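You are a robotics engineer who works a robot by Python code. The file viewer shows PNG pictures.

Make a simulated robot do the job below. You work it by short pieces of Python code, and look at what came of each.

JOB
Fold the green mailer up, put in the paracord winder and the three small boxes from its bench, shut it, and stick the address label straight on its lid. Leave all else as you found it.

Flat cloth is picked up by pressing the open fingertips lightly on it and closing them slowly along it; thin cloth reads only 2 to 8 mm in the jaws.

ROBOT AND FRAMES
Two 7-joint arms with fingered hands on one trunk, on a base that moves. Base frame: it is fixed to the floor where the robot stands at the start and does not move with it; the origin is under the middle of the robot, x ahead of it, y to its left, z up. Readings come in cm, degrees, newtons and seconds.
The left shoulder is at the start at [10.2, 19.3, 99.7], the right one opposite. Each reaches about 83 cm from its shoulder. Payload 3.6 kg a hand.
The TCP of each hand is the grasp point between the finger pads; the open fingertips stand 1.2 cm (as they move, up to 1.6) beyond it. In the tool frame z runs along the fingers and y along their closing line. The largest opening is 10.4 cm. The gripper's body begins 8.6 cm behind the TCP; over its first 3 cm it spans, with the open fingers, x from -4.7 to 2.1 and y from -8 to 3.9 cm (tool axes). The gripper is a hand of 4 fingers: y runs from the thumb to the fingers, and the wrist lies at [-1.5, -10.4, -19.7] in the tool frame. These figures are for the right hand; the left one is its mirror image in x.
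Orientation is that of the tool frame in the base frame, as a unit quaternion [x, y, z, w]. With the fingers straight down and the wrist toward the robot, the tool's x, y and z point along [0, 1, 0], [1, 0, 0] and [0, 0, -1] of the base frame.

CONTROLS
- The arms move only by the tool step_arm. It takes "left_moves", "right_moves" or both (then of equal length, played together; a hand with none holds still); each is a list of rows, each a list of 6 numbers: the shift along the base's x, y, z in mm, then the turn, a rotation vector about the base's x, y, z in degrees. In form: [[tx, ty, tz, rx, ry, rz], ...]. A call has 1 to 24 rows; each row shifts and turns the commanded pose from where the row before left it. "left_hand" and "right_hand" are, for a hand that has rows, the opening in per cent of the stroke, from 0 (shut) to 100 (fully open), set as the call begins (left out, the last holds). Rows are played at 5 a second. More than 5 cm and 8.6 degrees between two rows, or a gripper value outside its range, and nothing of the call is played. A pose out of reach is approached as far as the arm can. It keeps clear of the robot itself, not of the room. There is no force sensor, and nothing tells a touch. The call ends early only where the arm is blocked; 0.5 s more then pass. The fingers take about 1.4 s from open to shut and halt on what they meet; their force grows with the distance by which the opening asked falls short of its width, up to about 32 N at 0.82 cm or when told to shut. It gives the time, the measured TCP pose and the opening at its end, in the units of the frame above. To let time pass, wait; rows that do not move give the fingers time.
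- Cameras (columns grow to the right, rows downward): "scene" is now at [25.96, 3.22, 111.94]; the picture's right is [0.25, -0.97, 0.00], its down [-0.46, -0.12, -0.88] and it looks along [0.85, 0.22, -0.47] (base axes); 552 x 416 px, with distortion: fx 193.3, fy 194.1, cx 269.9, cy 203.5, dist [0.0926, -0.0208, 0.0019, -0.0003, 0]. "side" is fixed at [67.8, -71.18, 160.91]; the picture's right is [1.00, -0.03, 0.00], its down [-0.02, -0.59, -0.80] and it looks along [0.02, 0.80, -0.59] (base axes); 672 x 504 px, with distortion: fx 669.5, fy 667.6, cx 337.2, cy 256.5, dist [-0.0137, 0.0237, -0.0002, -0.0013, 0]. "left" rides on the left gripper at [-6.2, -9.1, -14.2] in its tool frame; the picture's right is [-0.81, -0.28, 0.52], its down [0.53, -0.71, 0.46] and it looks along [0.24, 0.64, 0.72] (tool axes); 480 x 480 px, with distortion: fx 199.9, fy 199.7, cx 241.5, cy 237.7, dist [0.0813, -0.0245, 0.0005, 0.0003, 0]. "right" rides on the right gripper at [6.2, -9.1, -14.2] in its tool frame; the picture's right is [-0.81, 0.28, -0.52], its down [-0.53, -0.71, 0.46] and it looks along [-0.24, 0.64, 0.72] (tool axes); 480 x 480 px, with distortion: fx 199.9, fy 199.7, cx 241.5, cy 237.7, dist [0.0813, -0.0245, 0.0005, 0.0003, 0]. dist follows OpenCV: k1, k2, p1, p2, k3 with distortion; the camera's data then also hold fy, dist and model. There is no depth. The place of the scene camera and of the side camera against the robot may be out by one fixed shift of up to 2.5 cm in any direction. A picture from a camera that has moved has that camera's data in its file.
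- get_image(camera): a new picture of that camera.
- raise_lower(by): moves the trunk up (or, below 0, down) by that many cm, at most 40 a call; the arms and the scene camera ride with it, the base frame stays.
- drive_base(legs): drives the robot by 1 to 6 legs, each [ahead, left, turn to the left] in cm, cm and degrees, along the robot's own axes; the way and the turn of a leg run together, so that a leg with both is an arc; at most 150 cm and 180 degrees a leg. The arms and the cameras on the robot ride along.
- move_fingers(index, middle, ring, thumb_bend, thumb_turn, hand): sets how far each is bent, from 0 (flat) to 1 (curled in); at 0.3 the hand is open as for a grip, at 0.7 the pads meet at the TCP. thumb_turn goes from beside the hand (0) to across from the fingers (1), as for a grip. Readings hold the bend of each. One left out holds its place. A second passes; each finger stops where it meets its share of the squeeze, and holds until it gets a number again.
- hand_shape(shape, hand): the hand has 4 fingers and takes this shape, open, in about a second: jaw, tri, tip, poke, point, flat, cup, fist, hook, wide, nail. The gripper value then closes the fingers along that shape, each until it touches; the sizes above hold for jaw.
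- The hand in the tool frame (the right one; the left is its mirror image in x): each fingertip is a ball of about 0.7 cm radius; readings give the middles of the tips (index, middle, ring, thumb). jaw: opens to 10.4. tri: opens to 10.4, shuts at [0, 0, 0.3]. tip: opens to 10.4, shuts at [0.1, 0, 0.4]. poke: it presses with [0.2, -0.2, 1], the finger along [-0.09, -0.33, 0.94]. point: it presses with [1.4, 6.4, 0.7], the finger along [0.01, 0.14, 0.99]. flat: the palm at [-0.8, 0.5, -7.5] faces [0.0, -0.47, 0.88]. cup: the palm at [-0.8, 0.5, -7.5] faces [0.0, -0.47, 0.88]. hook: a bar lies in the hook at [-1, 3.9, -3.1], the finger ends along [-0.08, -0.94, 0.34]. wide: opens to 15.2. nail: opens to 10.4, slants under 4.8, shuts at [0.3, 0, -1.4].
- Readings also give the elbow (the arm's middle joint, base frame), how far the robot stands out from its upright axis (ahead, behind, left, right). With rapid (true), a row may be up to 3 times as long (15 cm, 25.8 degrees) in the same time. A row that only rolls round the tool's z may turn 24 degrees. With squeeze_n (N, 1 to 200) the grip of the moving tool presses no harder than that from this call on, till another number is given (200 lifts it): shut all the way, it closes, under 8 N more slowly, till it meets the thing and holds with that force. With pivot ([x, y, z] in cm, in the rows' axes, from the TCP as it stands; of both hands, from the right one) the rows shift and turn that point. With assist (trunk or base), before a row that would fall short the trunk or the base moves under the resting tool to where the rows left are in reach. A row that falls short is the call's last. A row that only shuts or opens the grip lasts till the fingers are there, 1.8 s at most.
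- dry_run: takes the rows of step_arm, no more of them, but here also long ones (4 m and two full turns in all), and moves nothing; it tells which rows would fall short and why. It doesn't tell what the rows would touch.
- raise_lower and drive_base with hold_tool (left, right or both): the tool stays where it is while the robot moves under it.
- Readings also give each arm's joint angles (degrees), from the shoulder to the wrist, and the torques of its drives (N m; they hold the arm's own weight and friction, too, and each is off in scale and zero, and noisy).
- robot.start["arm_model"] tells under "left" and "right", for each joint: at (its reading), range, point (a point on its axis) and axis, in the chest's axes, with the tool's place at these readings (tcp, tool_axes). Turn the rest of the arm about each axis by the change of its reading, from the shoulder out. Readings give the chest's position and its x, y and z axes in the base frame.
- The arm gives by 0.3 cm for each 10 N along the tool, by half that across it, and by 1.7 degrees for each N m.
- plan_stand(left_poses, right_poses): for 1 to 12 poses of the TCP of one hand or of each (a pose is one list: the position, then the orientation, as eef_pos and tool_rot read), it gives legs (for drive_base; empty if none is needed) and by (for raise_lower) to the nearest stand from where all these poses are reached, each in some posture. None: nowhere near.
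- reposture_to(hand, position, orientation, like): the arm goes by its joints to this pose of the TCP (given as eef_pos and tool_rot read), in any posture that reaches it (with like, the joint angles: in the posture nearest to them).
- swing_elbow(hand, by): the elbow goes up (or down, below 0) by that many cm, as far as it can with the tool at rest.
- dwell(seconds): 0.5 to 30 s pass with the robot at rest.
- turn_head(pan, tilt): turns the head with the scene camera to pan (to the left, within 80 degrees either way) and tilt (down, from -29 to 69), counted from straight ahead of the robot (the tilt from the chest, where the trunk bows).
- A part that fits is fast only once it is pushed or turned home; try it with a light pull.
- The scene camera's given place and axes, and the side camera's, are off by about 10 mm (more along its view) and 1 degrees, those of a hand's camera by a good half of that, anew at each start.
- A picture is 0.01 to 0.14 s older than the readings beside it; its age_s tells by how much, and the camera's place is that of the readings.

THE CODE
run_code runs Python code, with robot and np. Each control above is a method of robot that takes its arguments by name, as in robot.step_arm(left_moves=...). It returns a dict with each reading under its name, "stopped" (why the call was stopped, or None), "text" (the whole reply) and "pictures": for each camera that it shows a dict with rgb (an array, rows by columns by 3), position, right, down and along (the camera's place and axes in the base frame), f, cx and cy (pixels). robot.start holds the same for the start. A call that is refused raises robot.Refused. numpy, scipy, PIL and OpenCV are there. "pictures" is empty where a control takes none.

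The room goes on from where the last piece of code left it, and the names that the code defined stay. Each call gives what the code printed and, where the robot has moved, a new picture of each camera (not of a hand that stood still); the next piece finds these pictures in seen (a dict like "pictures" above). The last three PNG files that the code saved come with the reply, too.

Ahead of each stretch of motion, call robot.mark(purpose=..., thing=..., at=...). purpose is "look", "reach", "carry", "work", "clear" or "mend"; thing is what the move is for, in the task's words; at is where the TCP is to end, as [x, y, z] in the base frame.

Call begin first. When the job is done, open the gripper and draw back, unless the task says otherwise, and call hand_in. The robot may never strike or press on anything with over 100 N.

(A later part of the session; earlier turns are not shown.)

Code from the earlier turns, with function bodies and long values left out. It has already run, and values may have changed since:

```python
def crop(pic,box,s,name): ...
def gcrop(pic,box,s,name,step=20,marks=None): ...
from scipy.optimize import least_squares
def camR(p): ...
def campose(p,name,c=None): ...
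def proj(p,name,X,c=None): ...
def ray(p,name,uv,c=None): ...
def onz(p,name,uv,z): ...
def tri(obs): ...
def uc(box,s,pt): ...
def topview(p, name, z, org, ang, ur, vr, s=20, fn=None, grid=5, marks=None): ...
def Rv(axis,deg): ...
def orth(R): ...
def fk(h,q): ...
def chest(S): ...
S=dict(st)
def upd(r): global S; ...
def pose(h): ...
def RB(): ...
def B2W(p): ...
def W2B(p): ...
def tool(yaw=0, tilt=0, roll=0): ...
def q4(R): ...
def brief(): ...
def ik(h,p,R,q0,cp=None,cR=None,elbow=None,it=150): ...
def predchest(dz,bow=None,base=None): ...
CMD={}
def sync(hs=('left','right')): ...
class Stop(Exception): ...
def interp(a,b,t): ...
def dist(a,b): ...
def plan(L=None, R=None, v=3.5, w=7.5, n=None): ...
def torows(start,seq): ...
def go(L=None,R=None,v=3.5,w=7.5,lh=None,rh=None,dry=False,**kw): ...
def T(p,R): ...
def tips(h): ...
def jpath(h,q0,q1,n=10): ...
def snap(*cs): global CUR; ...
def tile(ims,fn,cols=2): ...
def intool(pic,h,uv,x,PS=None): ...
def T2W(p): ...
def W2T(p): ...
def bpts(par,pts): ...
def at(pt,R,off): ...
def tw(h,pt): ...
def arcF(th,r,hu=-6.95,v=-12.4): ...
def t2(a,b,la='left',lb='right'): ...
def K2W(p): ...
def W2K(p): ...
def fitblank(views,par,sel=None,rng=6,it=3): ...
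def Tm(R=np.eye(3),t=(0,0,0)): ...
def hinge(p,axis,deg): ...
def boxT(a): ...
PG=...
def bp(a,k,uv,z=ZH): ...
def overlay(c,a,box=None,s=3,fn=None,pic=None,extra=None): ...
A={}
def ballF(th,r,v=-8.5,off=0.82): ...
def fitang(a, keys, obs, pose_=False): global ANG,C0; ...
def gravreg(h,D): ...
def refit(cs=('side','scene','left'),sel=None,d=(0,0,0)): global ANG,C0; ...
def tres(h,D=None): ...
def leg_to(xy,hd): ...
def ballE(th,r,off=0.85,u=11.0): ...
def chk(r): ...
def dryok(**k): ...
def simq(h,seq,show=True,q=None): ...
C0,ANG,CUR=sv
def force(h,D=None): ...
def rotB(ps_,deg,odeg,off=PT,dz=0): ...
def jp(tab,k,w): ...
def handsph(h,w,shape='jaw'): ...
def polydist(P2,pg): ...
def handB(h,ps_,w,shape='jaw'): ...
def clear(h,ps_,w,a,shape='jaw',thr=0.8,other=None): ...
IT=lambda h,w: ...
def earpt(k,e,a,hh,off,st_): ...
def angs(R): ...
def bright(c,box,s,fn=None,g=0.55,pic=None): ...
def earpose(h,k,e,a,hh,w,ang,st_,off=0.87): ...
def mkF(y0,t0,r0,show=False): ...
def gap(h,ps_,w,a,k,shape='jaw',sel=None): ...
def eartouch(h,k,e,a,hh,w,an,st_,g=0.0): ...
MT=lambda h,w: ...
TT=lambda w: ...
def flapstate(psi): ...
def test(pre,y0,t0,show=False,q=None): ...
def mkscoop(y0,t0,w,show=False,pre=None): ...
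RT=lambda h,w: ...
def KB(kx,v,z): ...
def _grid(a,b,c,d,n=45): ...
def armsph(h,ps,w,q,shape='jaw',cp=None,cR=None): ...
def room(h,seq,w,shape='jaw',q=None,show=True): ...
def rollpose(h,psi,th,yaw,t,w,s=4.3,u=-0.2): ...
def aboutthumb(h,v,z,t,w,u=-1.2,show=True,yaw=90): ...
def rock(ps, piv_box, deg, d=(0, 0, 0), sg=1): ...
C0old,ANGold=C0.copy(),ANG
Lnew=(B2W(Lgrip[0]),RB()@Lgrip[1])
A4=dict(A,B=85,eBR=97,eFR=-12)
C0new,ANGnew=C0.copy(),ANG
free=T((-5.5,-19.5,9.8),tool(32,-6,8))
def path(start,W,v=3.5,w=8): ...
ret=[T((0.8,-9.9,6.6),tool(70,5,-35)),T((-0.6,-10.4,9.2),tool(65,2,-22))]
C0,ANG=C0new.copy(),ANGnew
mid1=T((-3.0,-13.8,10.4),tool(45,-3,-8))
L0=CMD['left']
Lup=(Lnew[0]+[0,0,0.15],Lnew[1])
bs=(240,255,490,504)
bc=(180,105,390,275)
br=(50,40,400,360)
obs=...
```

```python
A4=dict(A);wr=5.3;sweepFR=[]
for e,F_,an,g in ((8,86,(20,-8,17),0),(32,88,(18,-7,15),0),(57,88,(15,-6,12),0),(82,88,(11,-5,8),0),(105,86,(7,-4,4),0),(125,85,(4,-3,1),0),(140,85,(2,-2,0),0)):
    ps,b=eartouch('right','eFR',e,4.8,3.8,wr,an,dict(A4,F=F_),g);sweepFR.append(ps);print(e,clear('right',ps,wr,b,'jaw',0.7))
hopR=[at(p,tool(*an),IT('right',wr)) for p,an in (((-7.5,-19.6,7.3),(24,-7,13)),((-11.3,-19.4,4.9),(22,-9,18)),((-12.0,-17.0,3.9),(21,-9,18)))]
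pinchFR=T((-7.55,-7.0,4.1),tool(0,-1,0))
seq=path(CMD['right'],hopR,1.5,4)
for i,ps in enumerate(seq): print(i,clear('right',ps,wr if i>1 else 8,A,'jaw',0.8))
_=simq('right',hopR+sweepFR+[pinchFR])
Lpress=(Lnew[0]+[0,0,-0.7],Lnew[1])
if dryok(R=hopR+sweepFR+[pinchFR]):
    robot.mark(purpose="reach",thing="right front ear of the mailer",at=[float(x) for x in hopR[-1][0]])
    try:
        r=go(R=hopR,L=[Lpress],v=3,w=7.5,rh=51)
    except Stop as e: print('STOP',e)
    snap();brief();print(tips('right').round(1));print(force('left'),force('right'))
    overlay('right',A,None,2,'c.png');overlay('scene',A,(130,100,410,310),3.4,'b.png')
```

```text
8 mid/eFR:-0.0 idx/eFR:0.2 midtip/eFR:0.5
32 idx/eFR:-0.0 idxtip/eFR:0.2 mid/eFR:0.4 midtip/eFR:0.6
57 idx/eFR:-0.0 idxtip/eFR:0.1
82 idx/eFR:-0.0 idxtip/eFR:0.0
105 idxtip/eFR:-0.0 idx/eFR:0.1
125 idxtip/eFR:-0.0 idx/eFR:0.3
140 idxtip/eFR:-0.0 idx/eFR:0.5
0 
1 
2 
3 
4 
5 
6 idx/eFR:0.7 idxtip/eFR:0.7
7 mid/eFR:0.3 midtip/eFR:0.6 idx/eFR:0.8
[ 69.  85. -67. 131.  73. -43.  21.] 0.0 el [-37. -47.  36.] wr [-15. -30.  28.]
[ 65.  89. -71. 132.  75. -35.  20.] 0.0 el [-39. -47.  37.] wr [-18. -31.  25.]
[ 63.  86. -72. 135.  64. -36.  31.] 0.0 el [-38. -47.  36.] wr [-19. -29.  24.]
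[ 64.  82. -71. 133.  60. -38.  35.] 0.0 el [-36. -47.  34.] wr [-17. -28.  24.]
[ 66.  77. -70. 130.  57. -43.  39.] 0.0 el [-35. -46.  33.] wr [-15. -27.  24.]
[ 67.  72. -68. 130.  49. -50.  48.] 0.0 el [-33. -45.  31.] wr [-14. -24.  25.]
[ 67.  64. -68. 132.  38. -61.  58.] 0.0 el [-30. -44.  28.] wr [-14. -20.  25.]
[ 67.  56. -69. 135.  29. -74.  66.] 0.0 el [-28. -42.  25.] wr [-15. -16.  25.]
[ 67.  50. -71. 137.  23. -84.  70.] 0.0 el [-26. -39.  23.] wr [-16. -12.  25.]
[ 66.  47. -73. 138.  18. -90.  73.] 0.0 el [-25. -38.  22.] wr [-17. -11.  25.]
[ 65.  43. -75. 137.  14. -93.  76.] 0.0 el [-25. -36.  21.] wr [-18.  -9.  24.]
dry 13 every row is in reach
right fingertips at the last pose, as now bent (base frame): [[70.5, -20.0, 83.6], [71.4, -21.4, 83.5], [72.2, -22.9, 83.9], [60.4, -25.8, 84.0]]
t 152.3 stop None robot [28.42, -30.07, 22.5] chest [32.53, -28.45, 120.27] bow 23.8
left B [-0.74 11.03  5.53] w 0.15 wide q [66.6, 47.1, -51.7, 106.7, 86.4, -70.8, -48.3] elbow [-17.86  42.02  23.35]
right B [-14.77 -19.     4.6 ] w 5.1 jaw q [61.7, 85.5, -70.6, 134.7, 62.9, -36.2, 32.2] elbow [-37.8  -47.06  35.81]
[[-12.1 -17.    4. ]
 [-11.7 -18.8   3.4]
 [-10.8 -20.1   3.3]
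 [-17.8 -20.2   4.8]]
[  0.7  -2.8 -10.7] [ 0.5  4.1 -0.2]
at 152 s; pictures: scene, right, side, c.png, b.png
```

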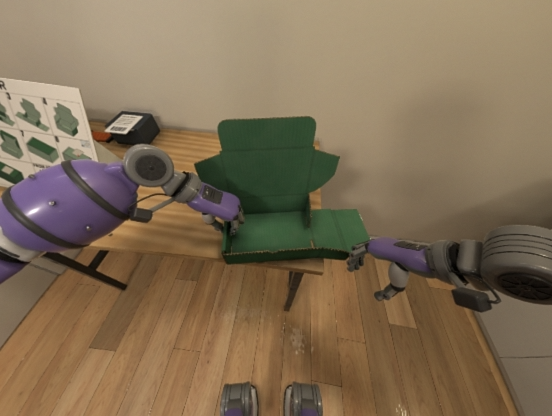

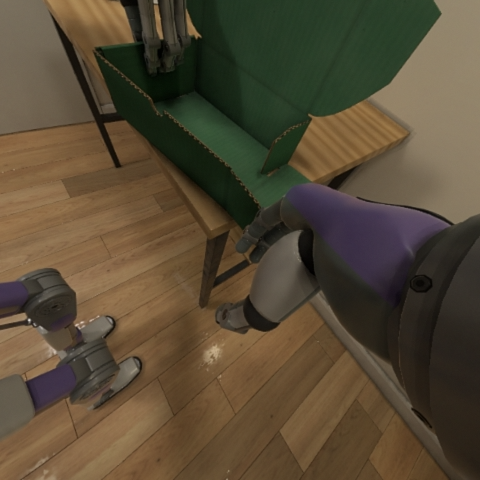

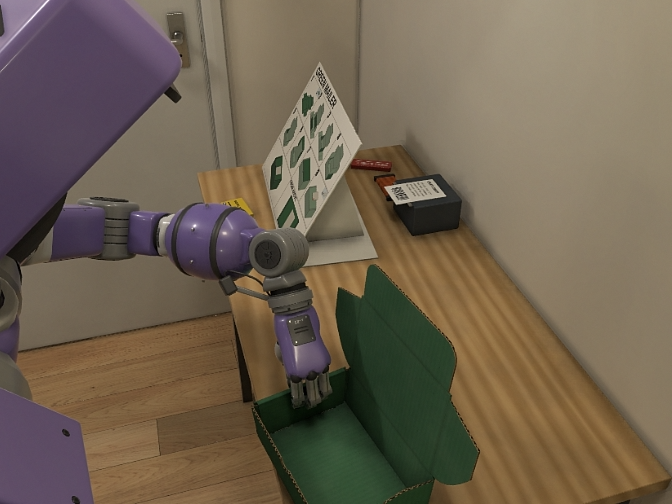

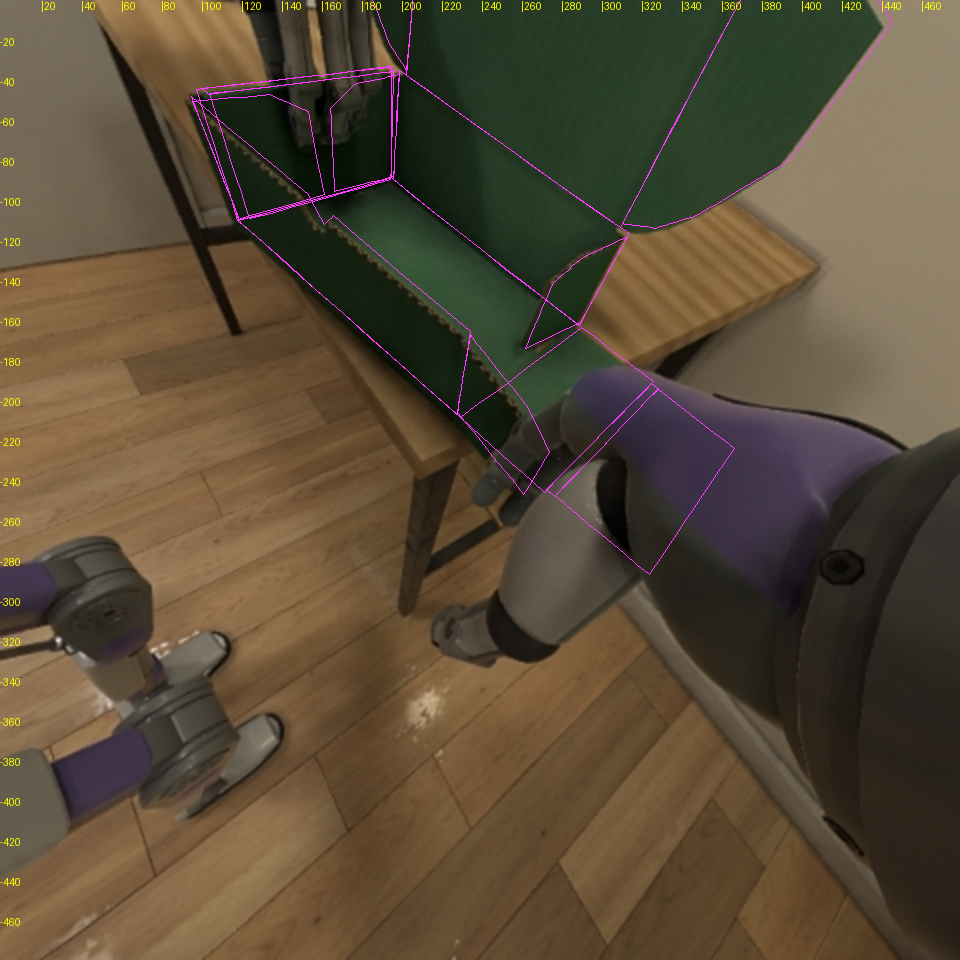

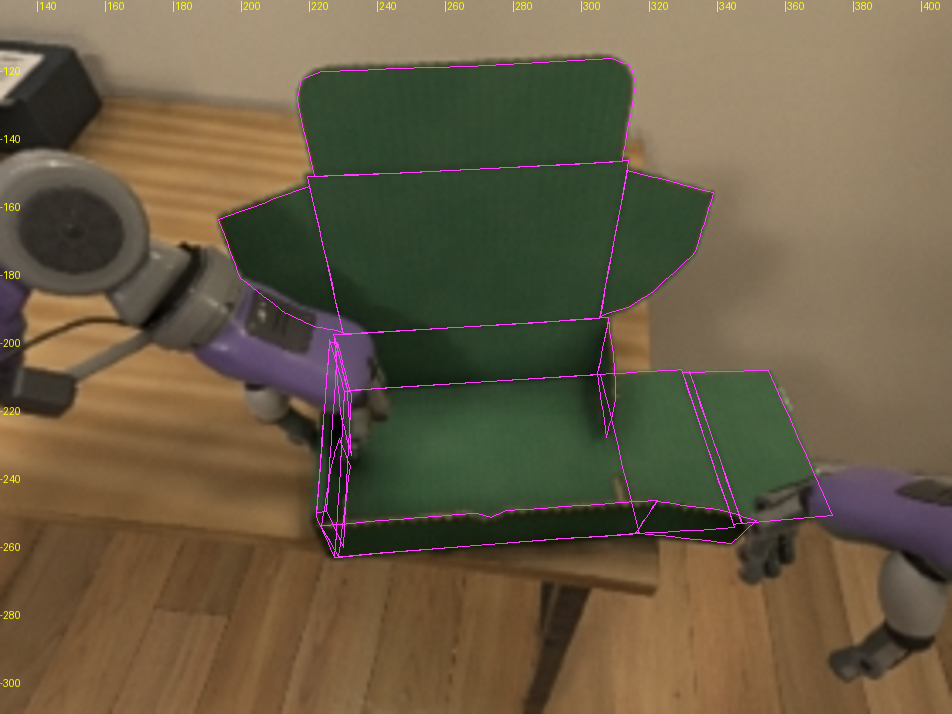

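```python
robot.mark(purpose="work",thing="right front ear of the mailer",at=[float(x) for x in pinchFR[0]])
try:
    r=go(R=sweepFR,v=3.0,w=7.5)
except Stop as e: print('STOP',e)
snap();brief();print(tips('right').round(1));print(force('left'),force('right'))
A['eFR']=138
overlay('right',A,None,2,'c.png');overlay('scene',A,(130,100,410,310),3.4,'b.png')
```

```text
t 154.5 stop None robot [28.42, -30.06, 22.5] chest [32.54, -28.5, 120.18] bow 23.9
left B [-0.65 11.01  5.5 ] w 0.22 wide q [66.7, 47.1, -51.7, 106.7, 86.4, -70.9, -48.3] elbow [-17.81  42.25  23.29]
right B [-7.37 -8.63  4.72] w 5.34 jaw q [65.8, 46.9, -73.2, 137.9, 17.7, -89.3, 73.8] elbow [-25.12 -38.24  22.28]
[[ -3.9  -8.    4.2]
 [ -3.9  -9.6   4.2]
 [ -3.9 -11.2   4.7]
 [-10.9  -8.7   4.5]]
[ -0.4  -3.1 -10. ] [-0.1  1.2 -0.9]
at 155 s; pictures: scene, right, side, c.png, b.png
```

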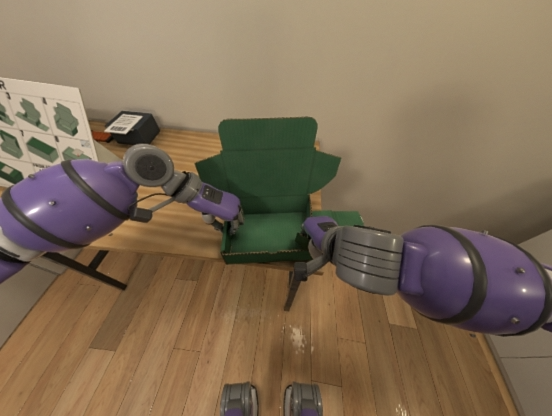

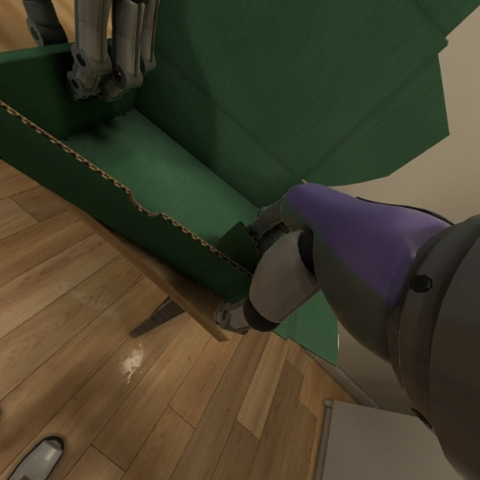

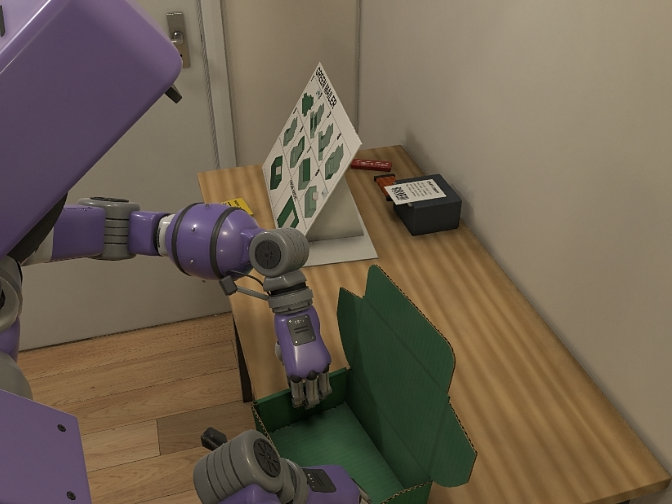

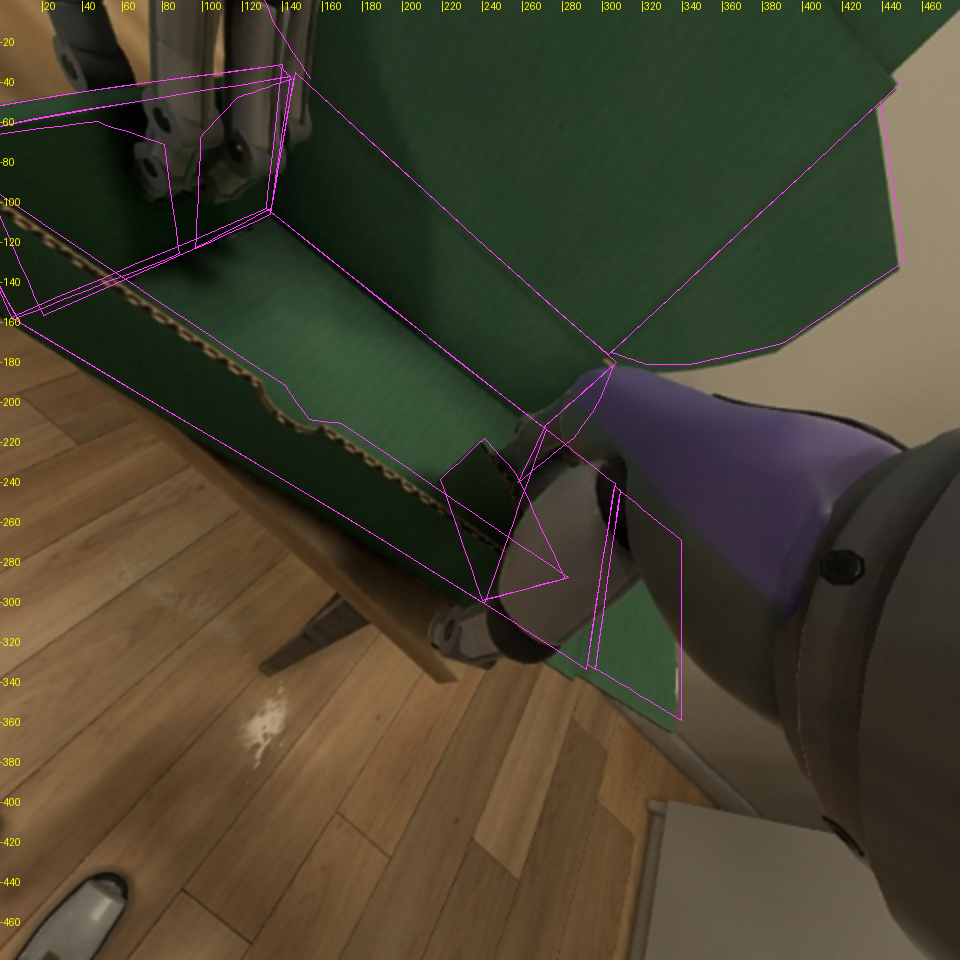

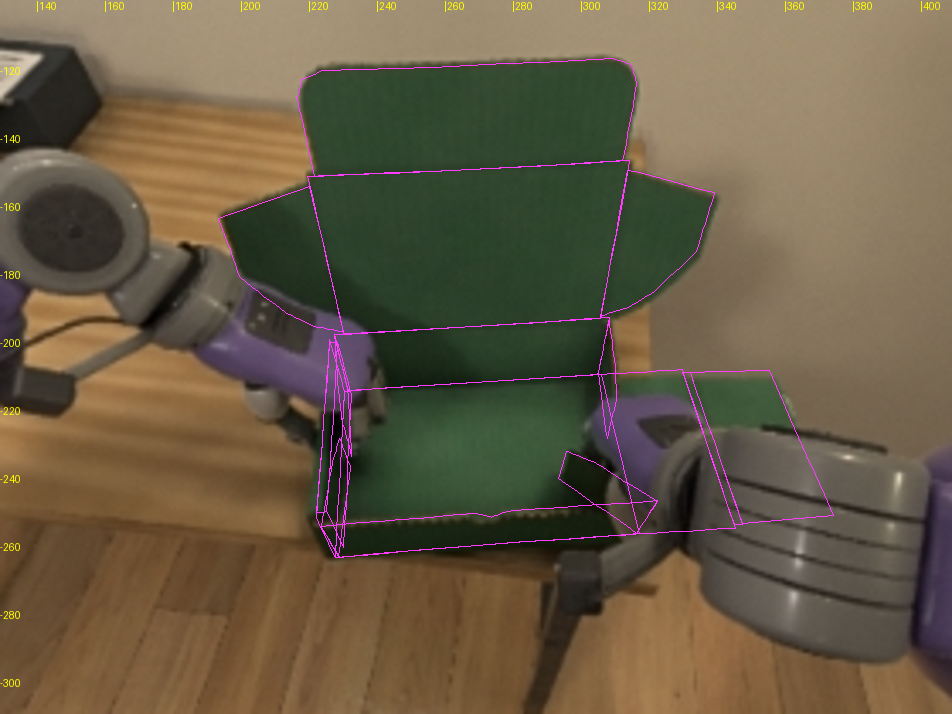

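```python
pinchFR=T((-8.1,-7.0,4.1),tool(0,-1,0))
try:
    r=go(R=[interp(CMD['right'],pinchFR,0.6),pinchFR],v=3.0,w=7.5,rh=0)
    print(S['right_fingertips'],S['right_width'])
    chk(robot.dwell(seconds=1.5))
except Stop as e: print('STOP',e)
snap();brief();print(tips('right').round(1),S['right_fingertips']);print(force('left'),force('right'))
A['eFR']=170
overlay('right',A,None,2,'c.png');overlay('scene',A,(130,100,410,310),3.4,'b.png');bright('left',(120,80,340,300),4,'a.png',0.5)
```

```text
[[0.56, 3.46, 0.37], [-1.13, 2.38, 0.45], [-2.76, 2.29, -0.01], [-0.04, -2.49, 0.26]] 4.07
t 157.1 stop None robot [28.41, -30.06, 22.5] chest [32.53, -28.5, 120.18] bow 23.8
left B [-0.67 11.01  5.5 ] w 0.19 wide q [66.7, 47.1, -51.7, 106.7, 86.4, -70.9, -48.3] elbow [-17.81  42.25  23.29]
right B [-8.2  -6.98  3.99] w 2.5 jaw q [64.1, 42.8, -75.0, 137.8, 12.9, -93.5, 76.4] elbow [-24.9  -36.31  20.7 ]
[[-4.7 -6.4  3.6]
 [-5.7 -8.1  3.6]
 [-6.6 -9.8  3.9]
 [-9.1 -7.   3.8]] [[0.56, 3.46, 0.37], [-1.07, 2.46, 0.4], [-2.77, 1.58, 0.03], [-0.05, -0.91, 0.24]]
[ 0.3 -1.9 -8.7] [-1.1  0.2  1.1]
at 157 s; pictures: scene, right, side, c.png, b.png, a.png
```

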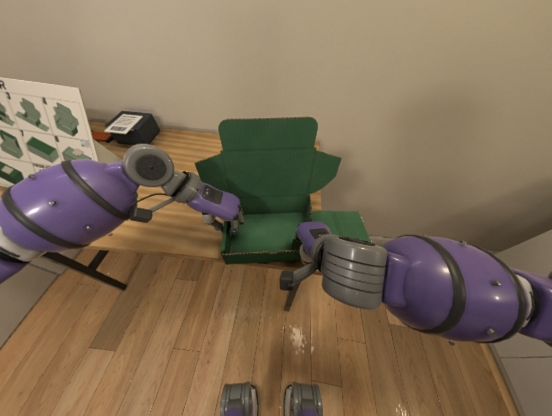

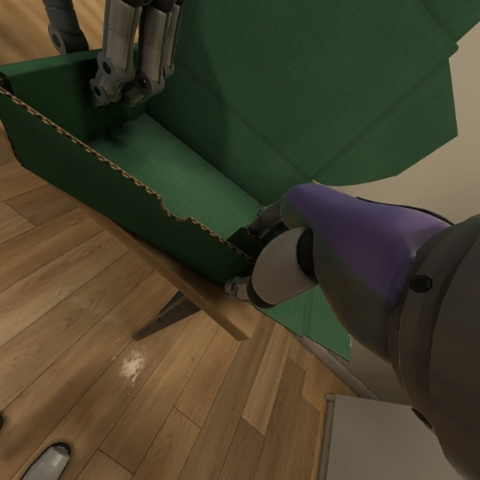

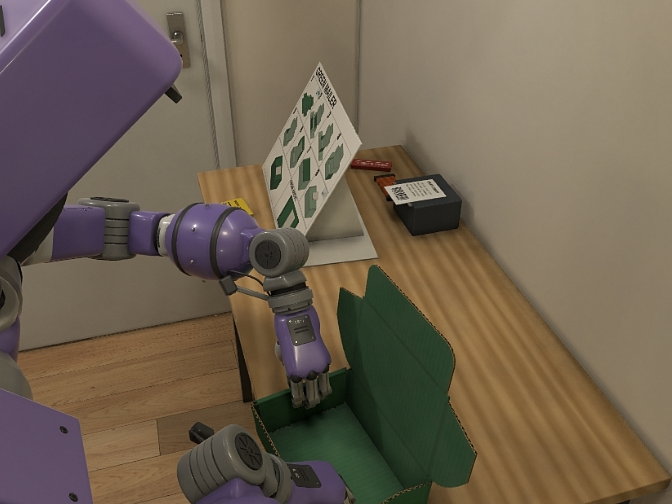

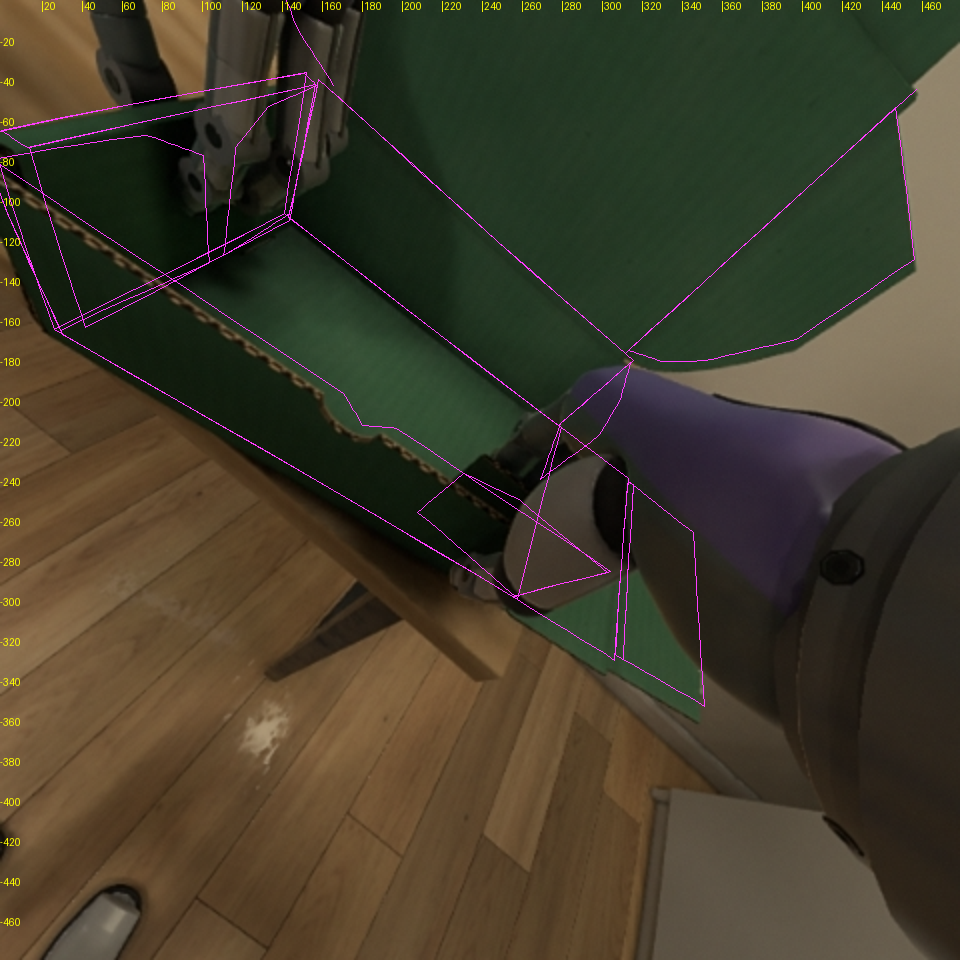

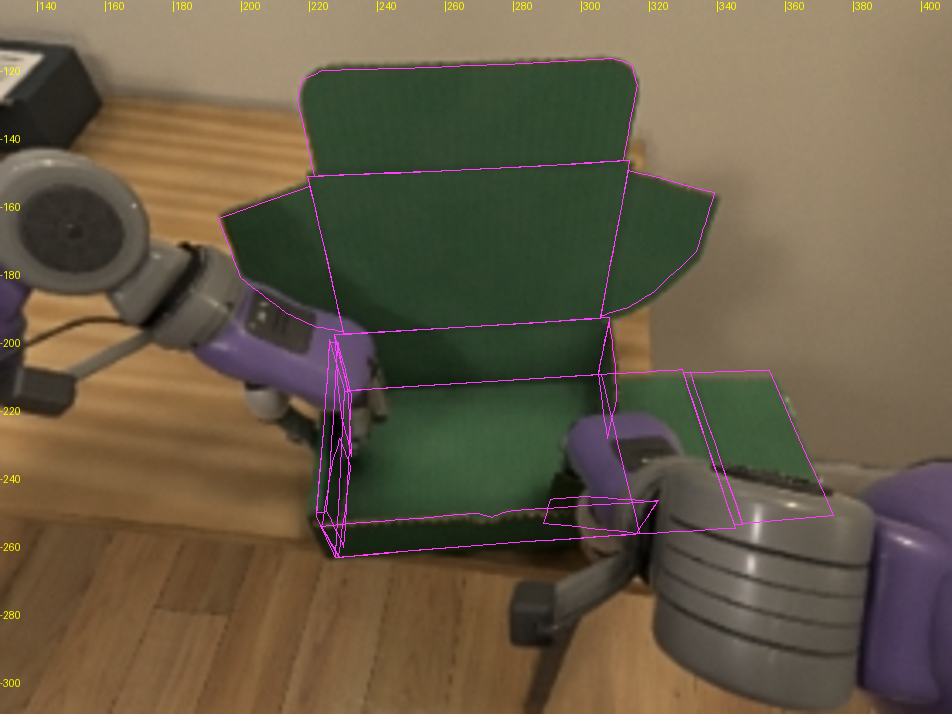

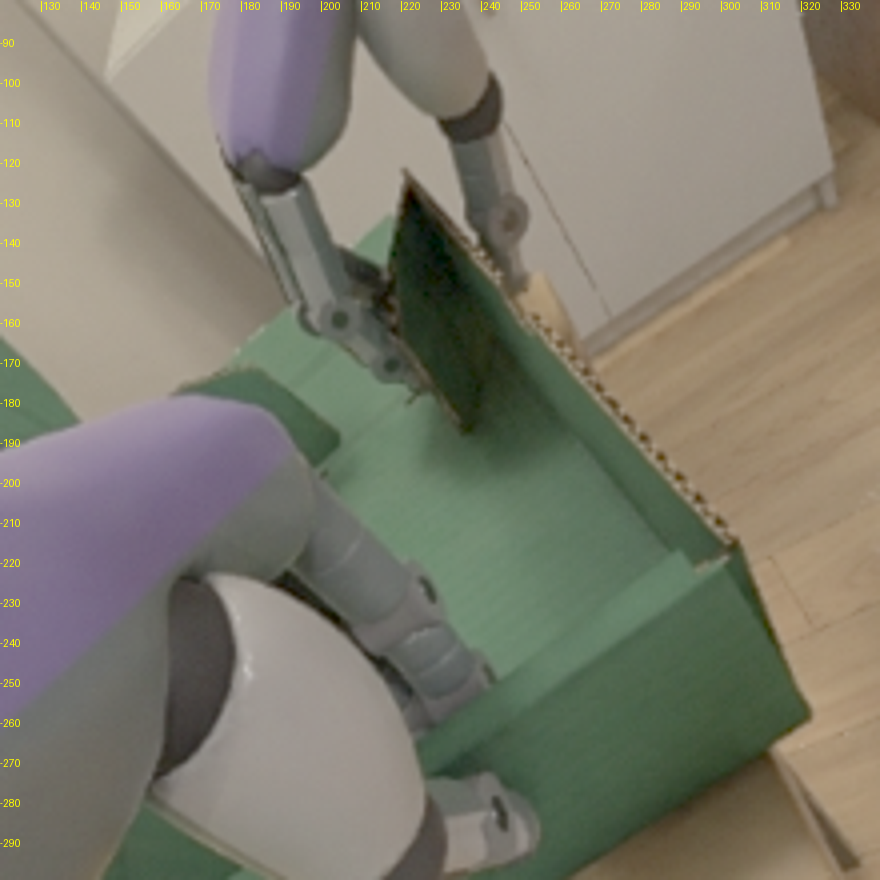

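```python
try:
    r=go(R=[pinchFR],rh=0,squeeze_n=200)
except Stop as e: print('STOP',e)
snap();brief();print(tips('right').round(1),S['right_fingertips']);print(force('left'),force('right'))
bright('left',(120,80,340,300),4,'a.png',0.5)
```

```text
t 157.8 stop None robot [28.41, -30.07, 22.5] chest [32.54, -28.52, 120.18] bow 23.9
left B [-0.62 10.99  5.5 ] w 0.15 wide q [66.7, 47.1, -51.7, 106.6, 86.4, -70.8, -48.3] elbow [-17.81  42.25  23.29]
right B [-8.42 -7.08  4.05] w 2.06 jaw q [64.0, 42.9, -75.0, 137.9, 12.8, -93.5, 76.4] elbow [-25.06 -36.49  20.32]
[[-6.1 -6.6  3.8]
 [-6.3 -8.1  3.8]
 [-6.1 -9.9  4. ]
 [-8.1 -7.   4.1]] [[0.5, 2.34, 0.2], [-1.03, 2.1, 0.25], [-2.79, 2.32, 0.02], [0.05, 0.28, -0.1]]
[-1.3 -1.6 -7.7] [2.  1.4 1.9]
at 158 s; pictures: scene, right, side, a.png
```

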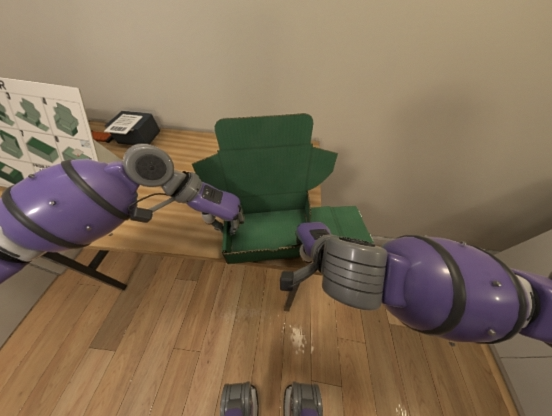

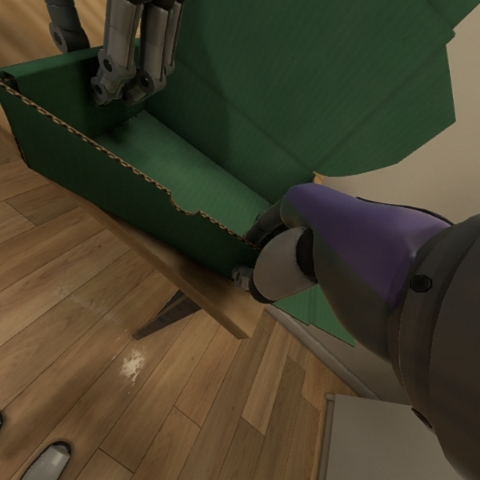

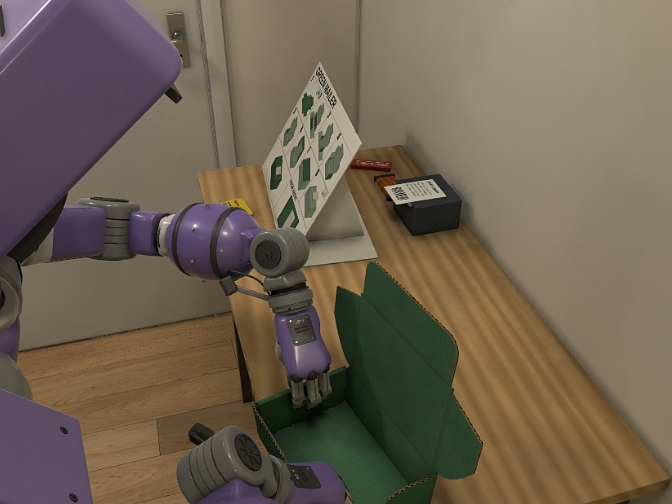

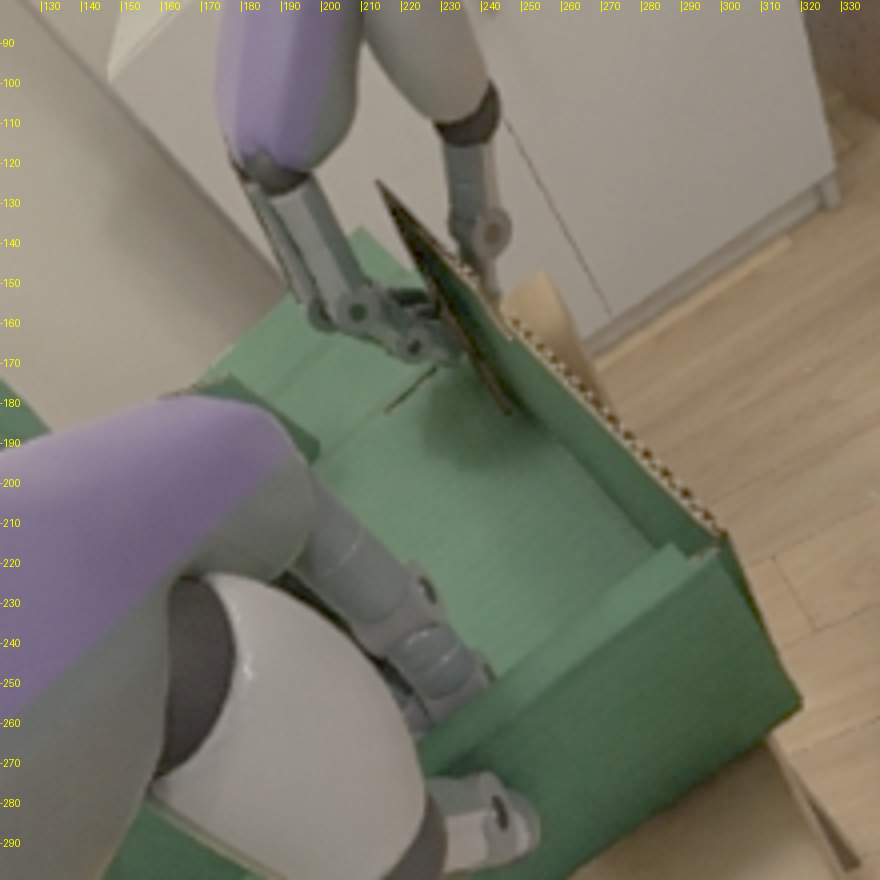

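```python
from scipy.ndimage import map_coordinates
def greenness(pic):
    x=pic['rgb'].astype(float)+3;return (x[...,1]-x[...,0])/(x.sum(2)/3+12)
def track(a,keys,cams=('scene','side'),panels=None,pose_=True,rng=(10,5,3),show=True):
    global C0,ANG
    G={c:greenness(CUR[c]) for c in cams};sv=C0[2]
    def setx(x):
        global C0,ANG
        b=dict(a);b.update(zip(keys,x[:len(keys)]))
        if pose_: C0=np.array([x[-3],x[-2],sv]);ANG=x[-1]
        return b
    x=np.array([a.get(k,0) for k in keys]+([C0[0],C0[1],ANG] if pose_ else []),float)
    for R_ in rng:
        b=setx(x);O=[]
        for c in cams:
            pic=CUR[c];H,Wd=G[c].shape;t,Rc=campose(pic,c)
            for k in (panels or PG):
                pg=np.array(PG[k],float);cen=pg.mean(0)
                for i in range(len(pg)):
                    p,q=pg[i],pg[(i+1)%len(pg)];L_=np.linalg.norm(q-p)
                    if L_<1.5: continue
                    for s in np.linspace(0,1,int(L_/0.9)+2)[1:-1]:
                        m=p+(q-p)*s;X=B2W(bp(b,k,[m,m+(q-p)/L_*0.1,m+(cen-m)*0.05]));Y=(X[0]-t)@Rc
                        if Y[2]<=0 or np.hypot(Y[0],Y[1])>1.5*Y[2]: continue
                        uv=proj(pic,c,X);d=uv[1]-uv[0];n=np.array([-d[1],d[0]])/np.linalg.norm(d)
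                        if n@(uv[2]-uv[0])>0: n=-n
                        ts=np.arange(-R_-3,R_+3.01,0.5);P_=uv[0]+ts[:,None]*n
                        if P_.min()<1 or P_[:,0].max()>Wd-2 or P_[:,1].max()>H-2: continue
                        g=map_coordinates(G[c],[P_[:,1],P_[:,0]],order=1)
                        j=[j for j in range(5,len(ts)-6) if g[j]>=0.03>g[j+1] and g[j-5:j-1].min()>0.1 and g[j+2:j+6].max()<0.0]
                        if len(j)==1: j=j[0];O.append((c,k,m,n,uv[0]+n*(ts[j]+0.5*(g[j]-0.03)/(g[j]-g[j+1]))))
        grp={}
        for o in O: grp.setdefault((o[0],o[1]),[]).append(o)
        grp={k:[np.array([o[i] for o in v]) for i in (2,3,4)] for k,v in grp.items()}
        x0=x.copy()
        def res(x):
            b=setx(x);return np.r_[np.concatenate([((proj(CUR[c],c,B2W(bp(b,k,m)))-px)*n).sum(1) for (c,k),(m,n,px) in grp.items()]),0.02*(x-x0)]
        s=least_squares(res,x,loss='cauchy',f_scale=max(0.8,R_/4));x=s.x
    b=setx(x);a.update({k:round(float(b[k]),1) for k in keys})
    if show: print({k:a[k] for k in keys},C0.round(2),round(ANG,2),'n',len(O),'med',np.median(np.abs(s.fun)).round(2),'K',W2K(C0).round(1))
track(A,['B','lid','F','oR'],('scene','side','right'),rng=(12,6,3))
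overlay('right',A,None,2,'c.png');overlay('scene',A,(130,100,410,310),3.4,'b.png');overlay('side',A,(220,250,500,504),3.2,'a.png')
```

```text
{'B': 83.5, 'lid': 0.6, 'F': 83.8, 'oR': 4.3} [ 69.15 -13.14  79.95] 27.41 n 475 med 1.11 K [ 8.3 14.1  0. ]
at 158 s; pictures: c.png, b.png, a.png
```

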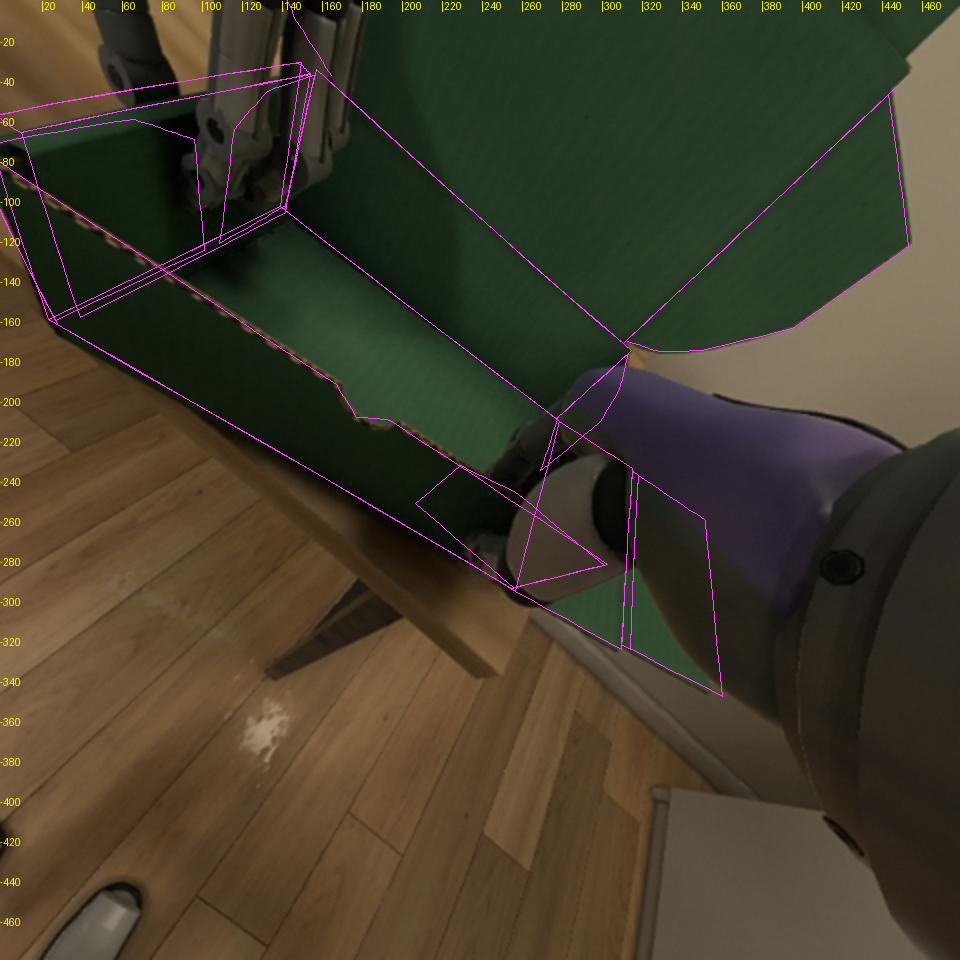

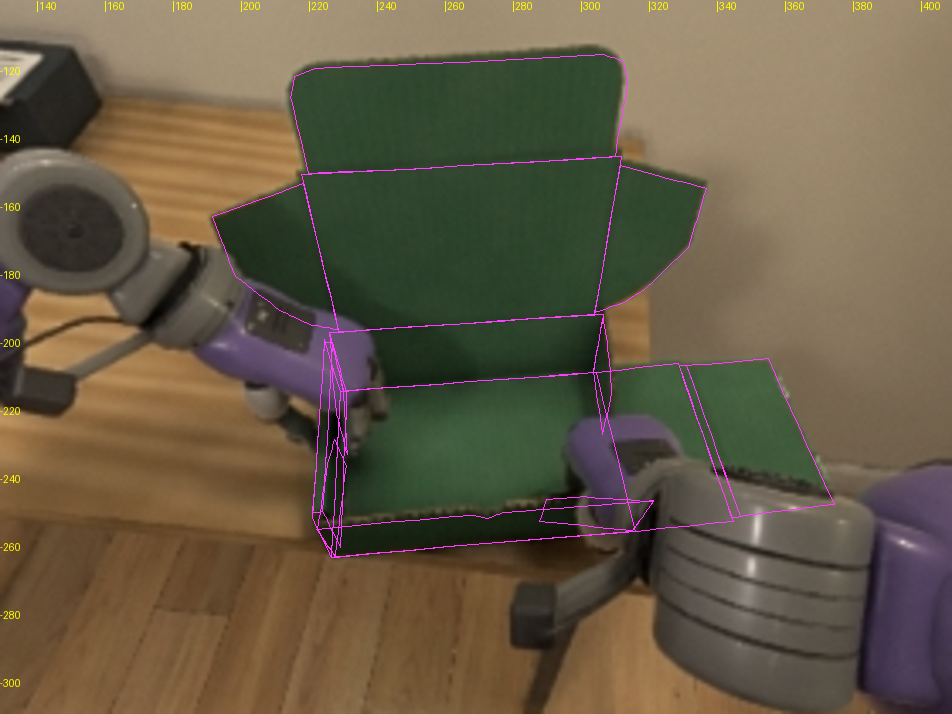

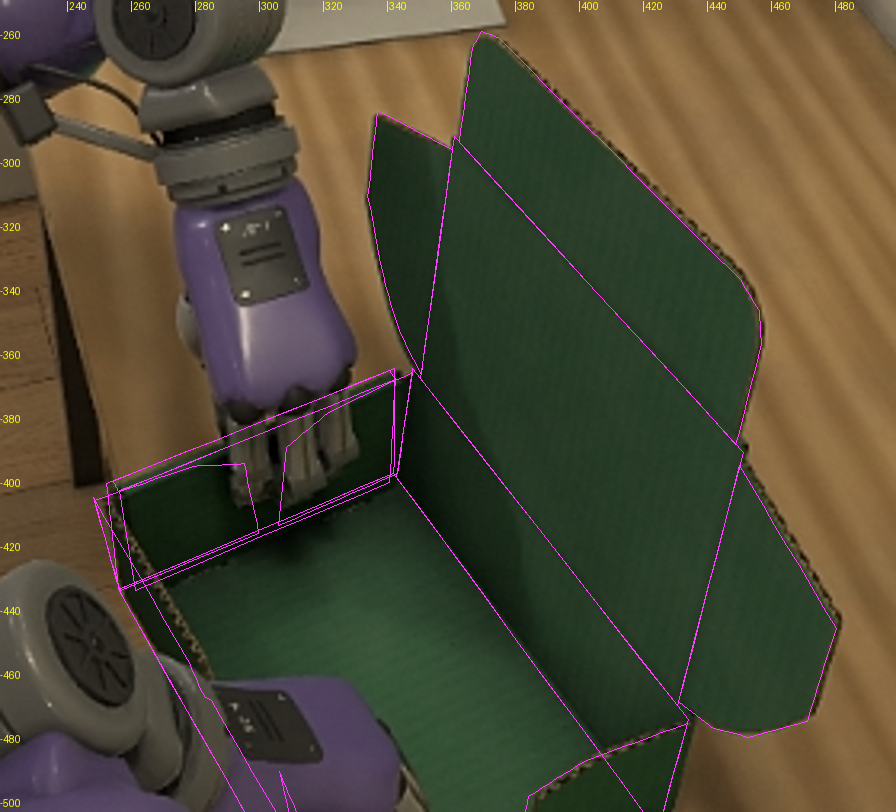

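```python
A['oR']=0;A['B']=85;A['lid']=-1;A['F']=85.4
C0old,ANGold=C0.copy(),ANG
relFR=[T((-6.9,-8.0,4.1),tool(0,-2,0)),T((-5.6,-9.6,4.1),tool(0,-2,0)),T((-5.5,-11.6,4.1),tool(2,-2,3)),T((-5.8,-14.0,4.8),tool(6,0,7))]
print(W2B(CMD['right'][0]))
dA=-8.0;pv=CMD['left'][0].copy();Rz=Rv([0,0,1],dA)
Lrot=(Lnew[0].copy(),Rz@Lnew[1]);d_=Rz@(C0-pv);C0=np.array([pv[0]+d_[0],pv[1]+d_[1],79.95]);ANG=ANG+dA;print(C0,ANG,W2K(C0),W2K(B2W(np.array([[-7.4,-11.5,0],[7.4,-11.5,0]]))))
w2=6.4
preR=[at(p,tool(*an),MT('right',w2)) for p,an in (((-0.5,-18.5,5.6),(24,0,5)),((-1.2,-24.0,5.6),(50,2,2)),((-2.0,-28.5,4.4),(68,17,0)),((-2.5,-29.6,0.4),(70,35,0)),((-2.3,-28.0,-3.2),(68,47,0)),((-1.6,-23.9,-3.6),(68,49,0)))]
rollR=[]
for psi,th,yaw,t,s,u in ((12,12,68,49,4.4,-1.6),(35,30,69,49,4.4,-1.5),(60,46,71,50,4.4,-1.3),(85,62,76,53,4.3,-1.0),(105,74,80,55,4.3,-0.7),(125,83,84,54,4.3,-0.5),(145,89,87,49,4.3,-0.4)):
    ps,b=rollpose('right',psi,th,yaw,t,w2,s,u);rollR.append(ps)
    print(psi,'mid',W2B(ps[0]+ps[1]@MT('right',w2)).round(1),'th',W2B(ps[0]+ps[1]@TT(w2)).round(1),clear('right',ps,w2,b,'jaw',0.8))
endR=[aboutthumb('right',12.45,4.6,21,5.1,show=False),T((-1.2,-11.1,4.1),tool(90,0,0))]
seq=path(CMD['right'],relFR+preR+rollR+endR,3.5,8);_=simq('right',seq);_=simq('left',[Lrot])
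for ps in path(relFR[-1],preR,2,5): print(clear('right',ps,w2,dict(A,eFR=94),'jaw',0.7),end=' | ')
C0new,ANGnew=C0.copy(),ANG
```

```text
[-8.28 -7.25  4.1 ]
[ 67.81 -13.82  79.95] 19.411124735008734 [ 6.79 13.78  0.05] [[ 0.32  1.74  0.05]
 [15.07  2.9   0.05]]
12 mid [ -1.6 -24.4  -1. ] th [ -4.6 -29.   -6.9] idx/iR:-0.0 mid/iR:0.2 ring/iR:0.8
35 mid [ -1.5 -23.4   4.7] th [ -4.4 -27.9  -1.1] idx/iR:-0.0 idxtip/iR:0.4 mid/iR:0.4 midtip/iR:0.7
60 mid [ -1.3 -20.5   9. ] th [ -4. -25.   3.] idx/iR:-0.0 idxtip/iR:0.0 mid/iR:0.5 midtip/iR:0.5
85 mid [ -1.  -16.8  11.4] th [ -3.3 -21.3   5.2] idxtip/iR:-0.0 midtip/iR:0.4 idx/iR:0.6
105 mid [ -0.7 -13.5  12.3] th [ -2.6 -17.9   5.9] idxtip/iR:-0.0 midtip/iR:0.3
125 mid [ -0.5 -10.6  12.1] th [ -2.1 -15.2   5.8] idxtip/iR:-0.0 midtip/iR:0.1 ringtip/iR:0.6
145 mid [-0.4 -8.3 11.3] th [ -1.8 -13.6   5.4] idxtip/iR:-0.0 midtip/iR:0.1 ringtip/iR:0.4
[ 66.  44. -73. 135.  17. -91.  74.] 0.0 el [-18. -40.  21.] wr [-14. -12.  24.]
[ 66.  46. -72. 134.  19. -87.  73.] 0.0 el [-18. -41.  22.] wr [-12. -13.  24.]
[ 66.  53. -70. 134.  23. -78.  71.] 0.0 el [-20. -44.  24.] wr [-12. -16.  24.]
[ 64.  63. -68. 135.  26. -64.  67.] 0.0 el [-23. -47.  27.] wr [-11. -21.  24.]
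[ 64.  70. -68. 137.  30. -57.  62.] 0.0 el [-25. -49.  30.] wr [-12. -24.  25.]
[ 65.  77. -69. 138.  35. -50.  54.] 0.0 el [-27. -51.  32.] wr [-13. -26.  26.]
[ 66.  81. -70. 136.  41. -42.  43.] 0.0 el [-28. -51.  34.] wr [-12. -29.  25.]
[ 66.  84. -71. 133.  52. -35.  27.] 0.0 el [-29. -52.  36.] wr [-12. -31.  25.]
[ 67.  87. -71. 129.  66. -30.   8.] 0.0 el [-30. -52.  37.] wr [-11. -34.  25.]
[ 67.  89. -71. 126.  82. -29. -14.] 0.0 el [-31. -52.  37.] wr [-10. -36.  25.]
[ 66.  90. -73. 119. 111. -24. -49.] 0.0 el [-32. -52.  38.] wr [-10. -40.  23.]
[ 65.  90. -75. 112. 139. -28. -84.] 0.0 el [-32. -52.  38.] wr [-10. -43.  21.]
[  63.   89.  -75.  103.  155.  -38. -105.] 0.0 el [-31. -52.  37.] wr [ -9. -47.  19.]
[  33.   85.  -47.   96.  163.  -44. -116.] 0.01 el [-31. -52.  35.] wr [ -9. -49.  16.]
[  22.   77.  -35.   88.  163.  -52. -121.] 0.0 el [-32. -51.  31.] wr [-10. -50.  12.]
[  23.   70.  -34.   79.  163.  -61. -125.] 0.0 el [-32. -50.  27.] wr [-10. -52.   9.]
[  24.   63.  -33.   71.  163.  -67. -128.] 0.0 el [-32. -48.  23.] wr [-11. -51.   4.]
[  27.   55.  -34.   60.  163.  -75. -132.] 0.0 el [-31. -46.  20.] wr [-11. -51.   0.]
[  27.   53.  -34.   62.  163.  -73. -132.] 0.0 el [-31. -45.  19.] wr [-11. -49.  -1.]
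[  27.   51.  -34.   64.  162.  -71. -132.] 0.0 el [-31. -44.  19.] wr [-10. -47.  -1.]
[  24.   55.  -31.   70.  163.  -68. -129.] 0.0 el [-32. -46.  20.] wr [-10. -47.   1.]
[  20.   58.  -27.   78.  163.  -65. -126.] 0.0 el [-33. -47.  22.] wr [-10. -47.   4.]
[  17.   61.  -22.   85.  163.  -62. -123.] 0.0 el [-34. -48.  23.] wr [-10. -46.   7.]
[  16.   63.  -21.   90.  163.  -59. -121.] 0.0 el [-34. -49.  24.] wr [ -9. -45.   9.]
[  16.   64.  -20.   95.  163.  -56. -119.] 0.0 el [-34. -49.  25.] wr [ -9. -44.  11.]
[  19.   63.  -22.   96.  161.  -57. -116.] 0.0 el [-33. -49.  24.] wr [ -8. -42.  11.]
[  23.   62.  -24.   97.  160.  -57. -114.] 0.0 el [-32. -48.  23.] wr [ -7. -41.  12.]
[  30.   58.  -28.   96.  156.  -58. -110.] 0.0 el [-30. -47.  22.] wr [ -5. -38.  12.]
[  36.   54.  -33.   96.  152.  -59. -106.] 0.0 el [-28. -45.  21.] wr [ -3. -35.  12.]
[  42.   54.  -38.   97.  145.  -57. -101.] 0.0 el [-27. -45.  21.] wr [ -1. -33.  14.]
[ 46.  55. -42. 100. 138. -53. -94.] 0.0 el [-26. -45.  22.] wr [ -1. -32.  16.]
[ 51.  56. -46. 102. 130. -50. -85.] 0.0 el [-24. -46.  23.] wr [ -0. -30.  17.]
[ 57.  56. -51. 105. 121. -49. -76.] 0.0 el [-23. -45.  24.] wr [ -0. -28.  19.]
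[ 62.  55. -56. 107. 111. -49. -66.] 0.0 el [-21. -45.  24.] wr [  0. -26.  21.]
[ 66.  55. -59. 108. 102. -51. -57.] 0.0 el [-20. -45.  25.] wr [  0. -25.  22.]
[ 69.  54. -62. 110.  94. -55. -49.] 0.0 el [-19. -44.  26.] wr [  0. -23.  23.]
[ 72.  53. -64. 111.  86. -59. -42.] 0.0 el [-18. -44.  26.] wr [  0. -22.  24.]
[ 69.  45. -52. 103.  90. -76. -56.] 0.0 el [-21.  38.  23.] wr [ 2. 21. 25.]
 |  |  |  |  |  |  |  |  |  |  |  |  |  |  |  |  |  |  |  |  | idx/iR:0.5 | idx/iR:-0.5 mid/iR:0.2 ring/iR:0.7 | idx/iR:-0.9 mid/iR:-0.5 ring/iR:-0.2 |
at 158 s; pictures: none, as the robot has not moved
```

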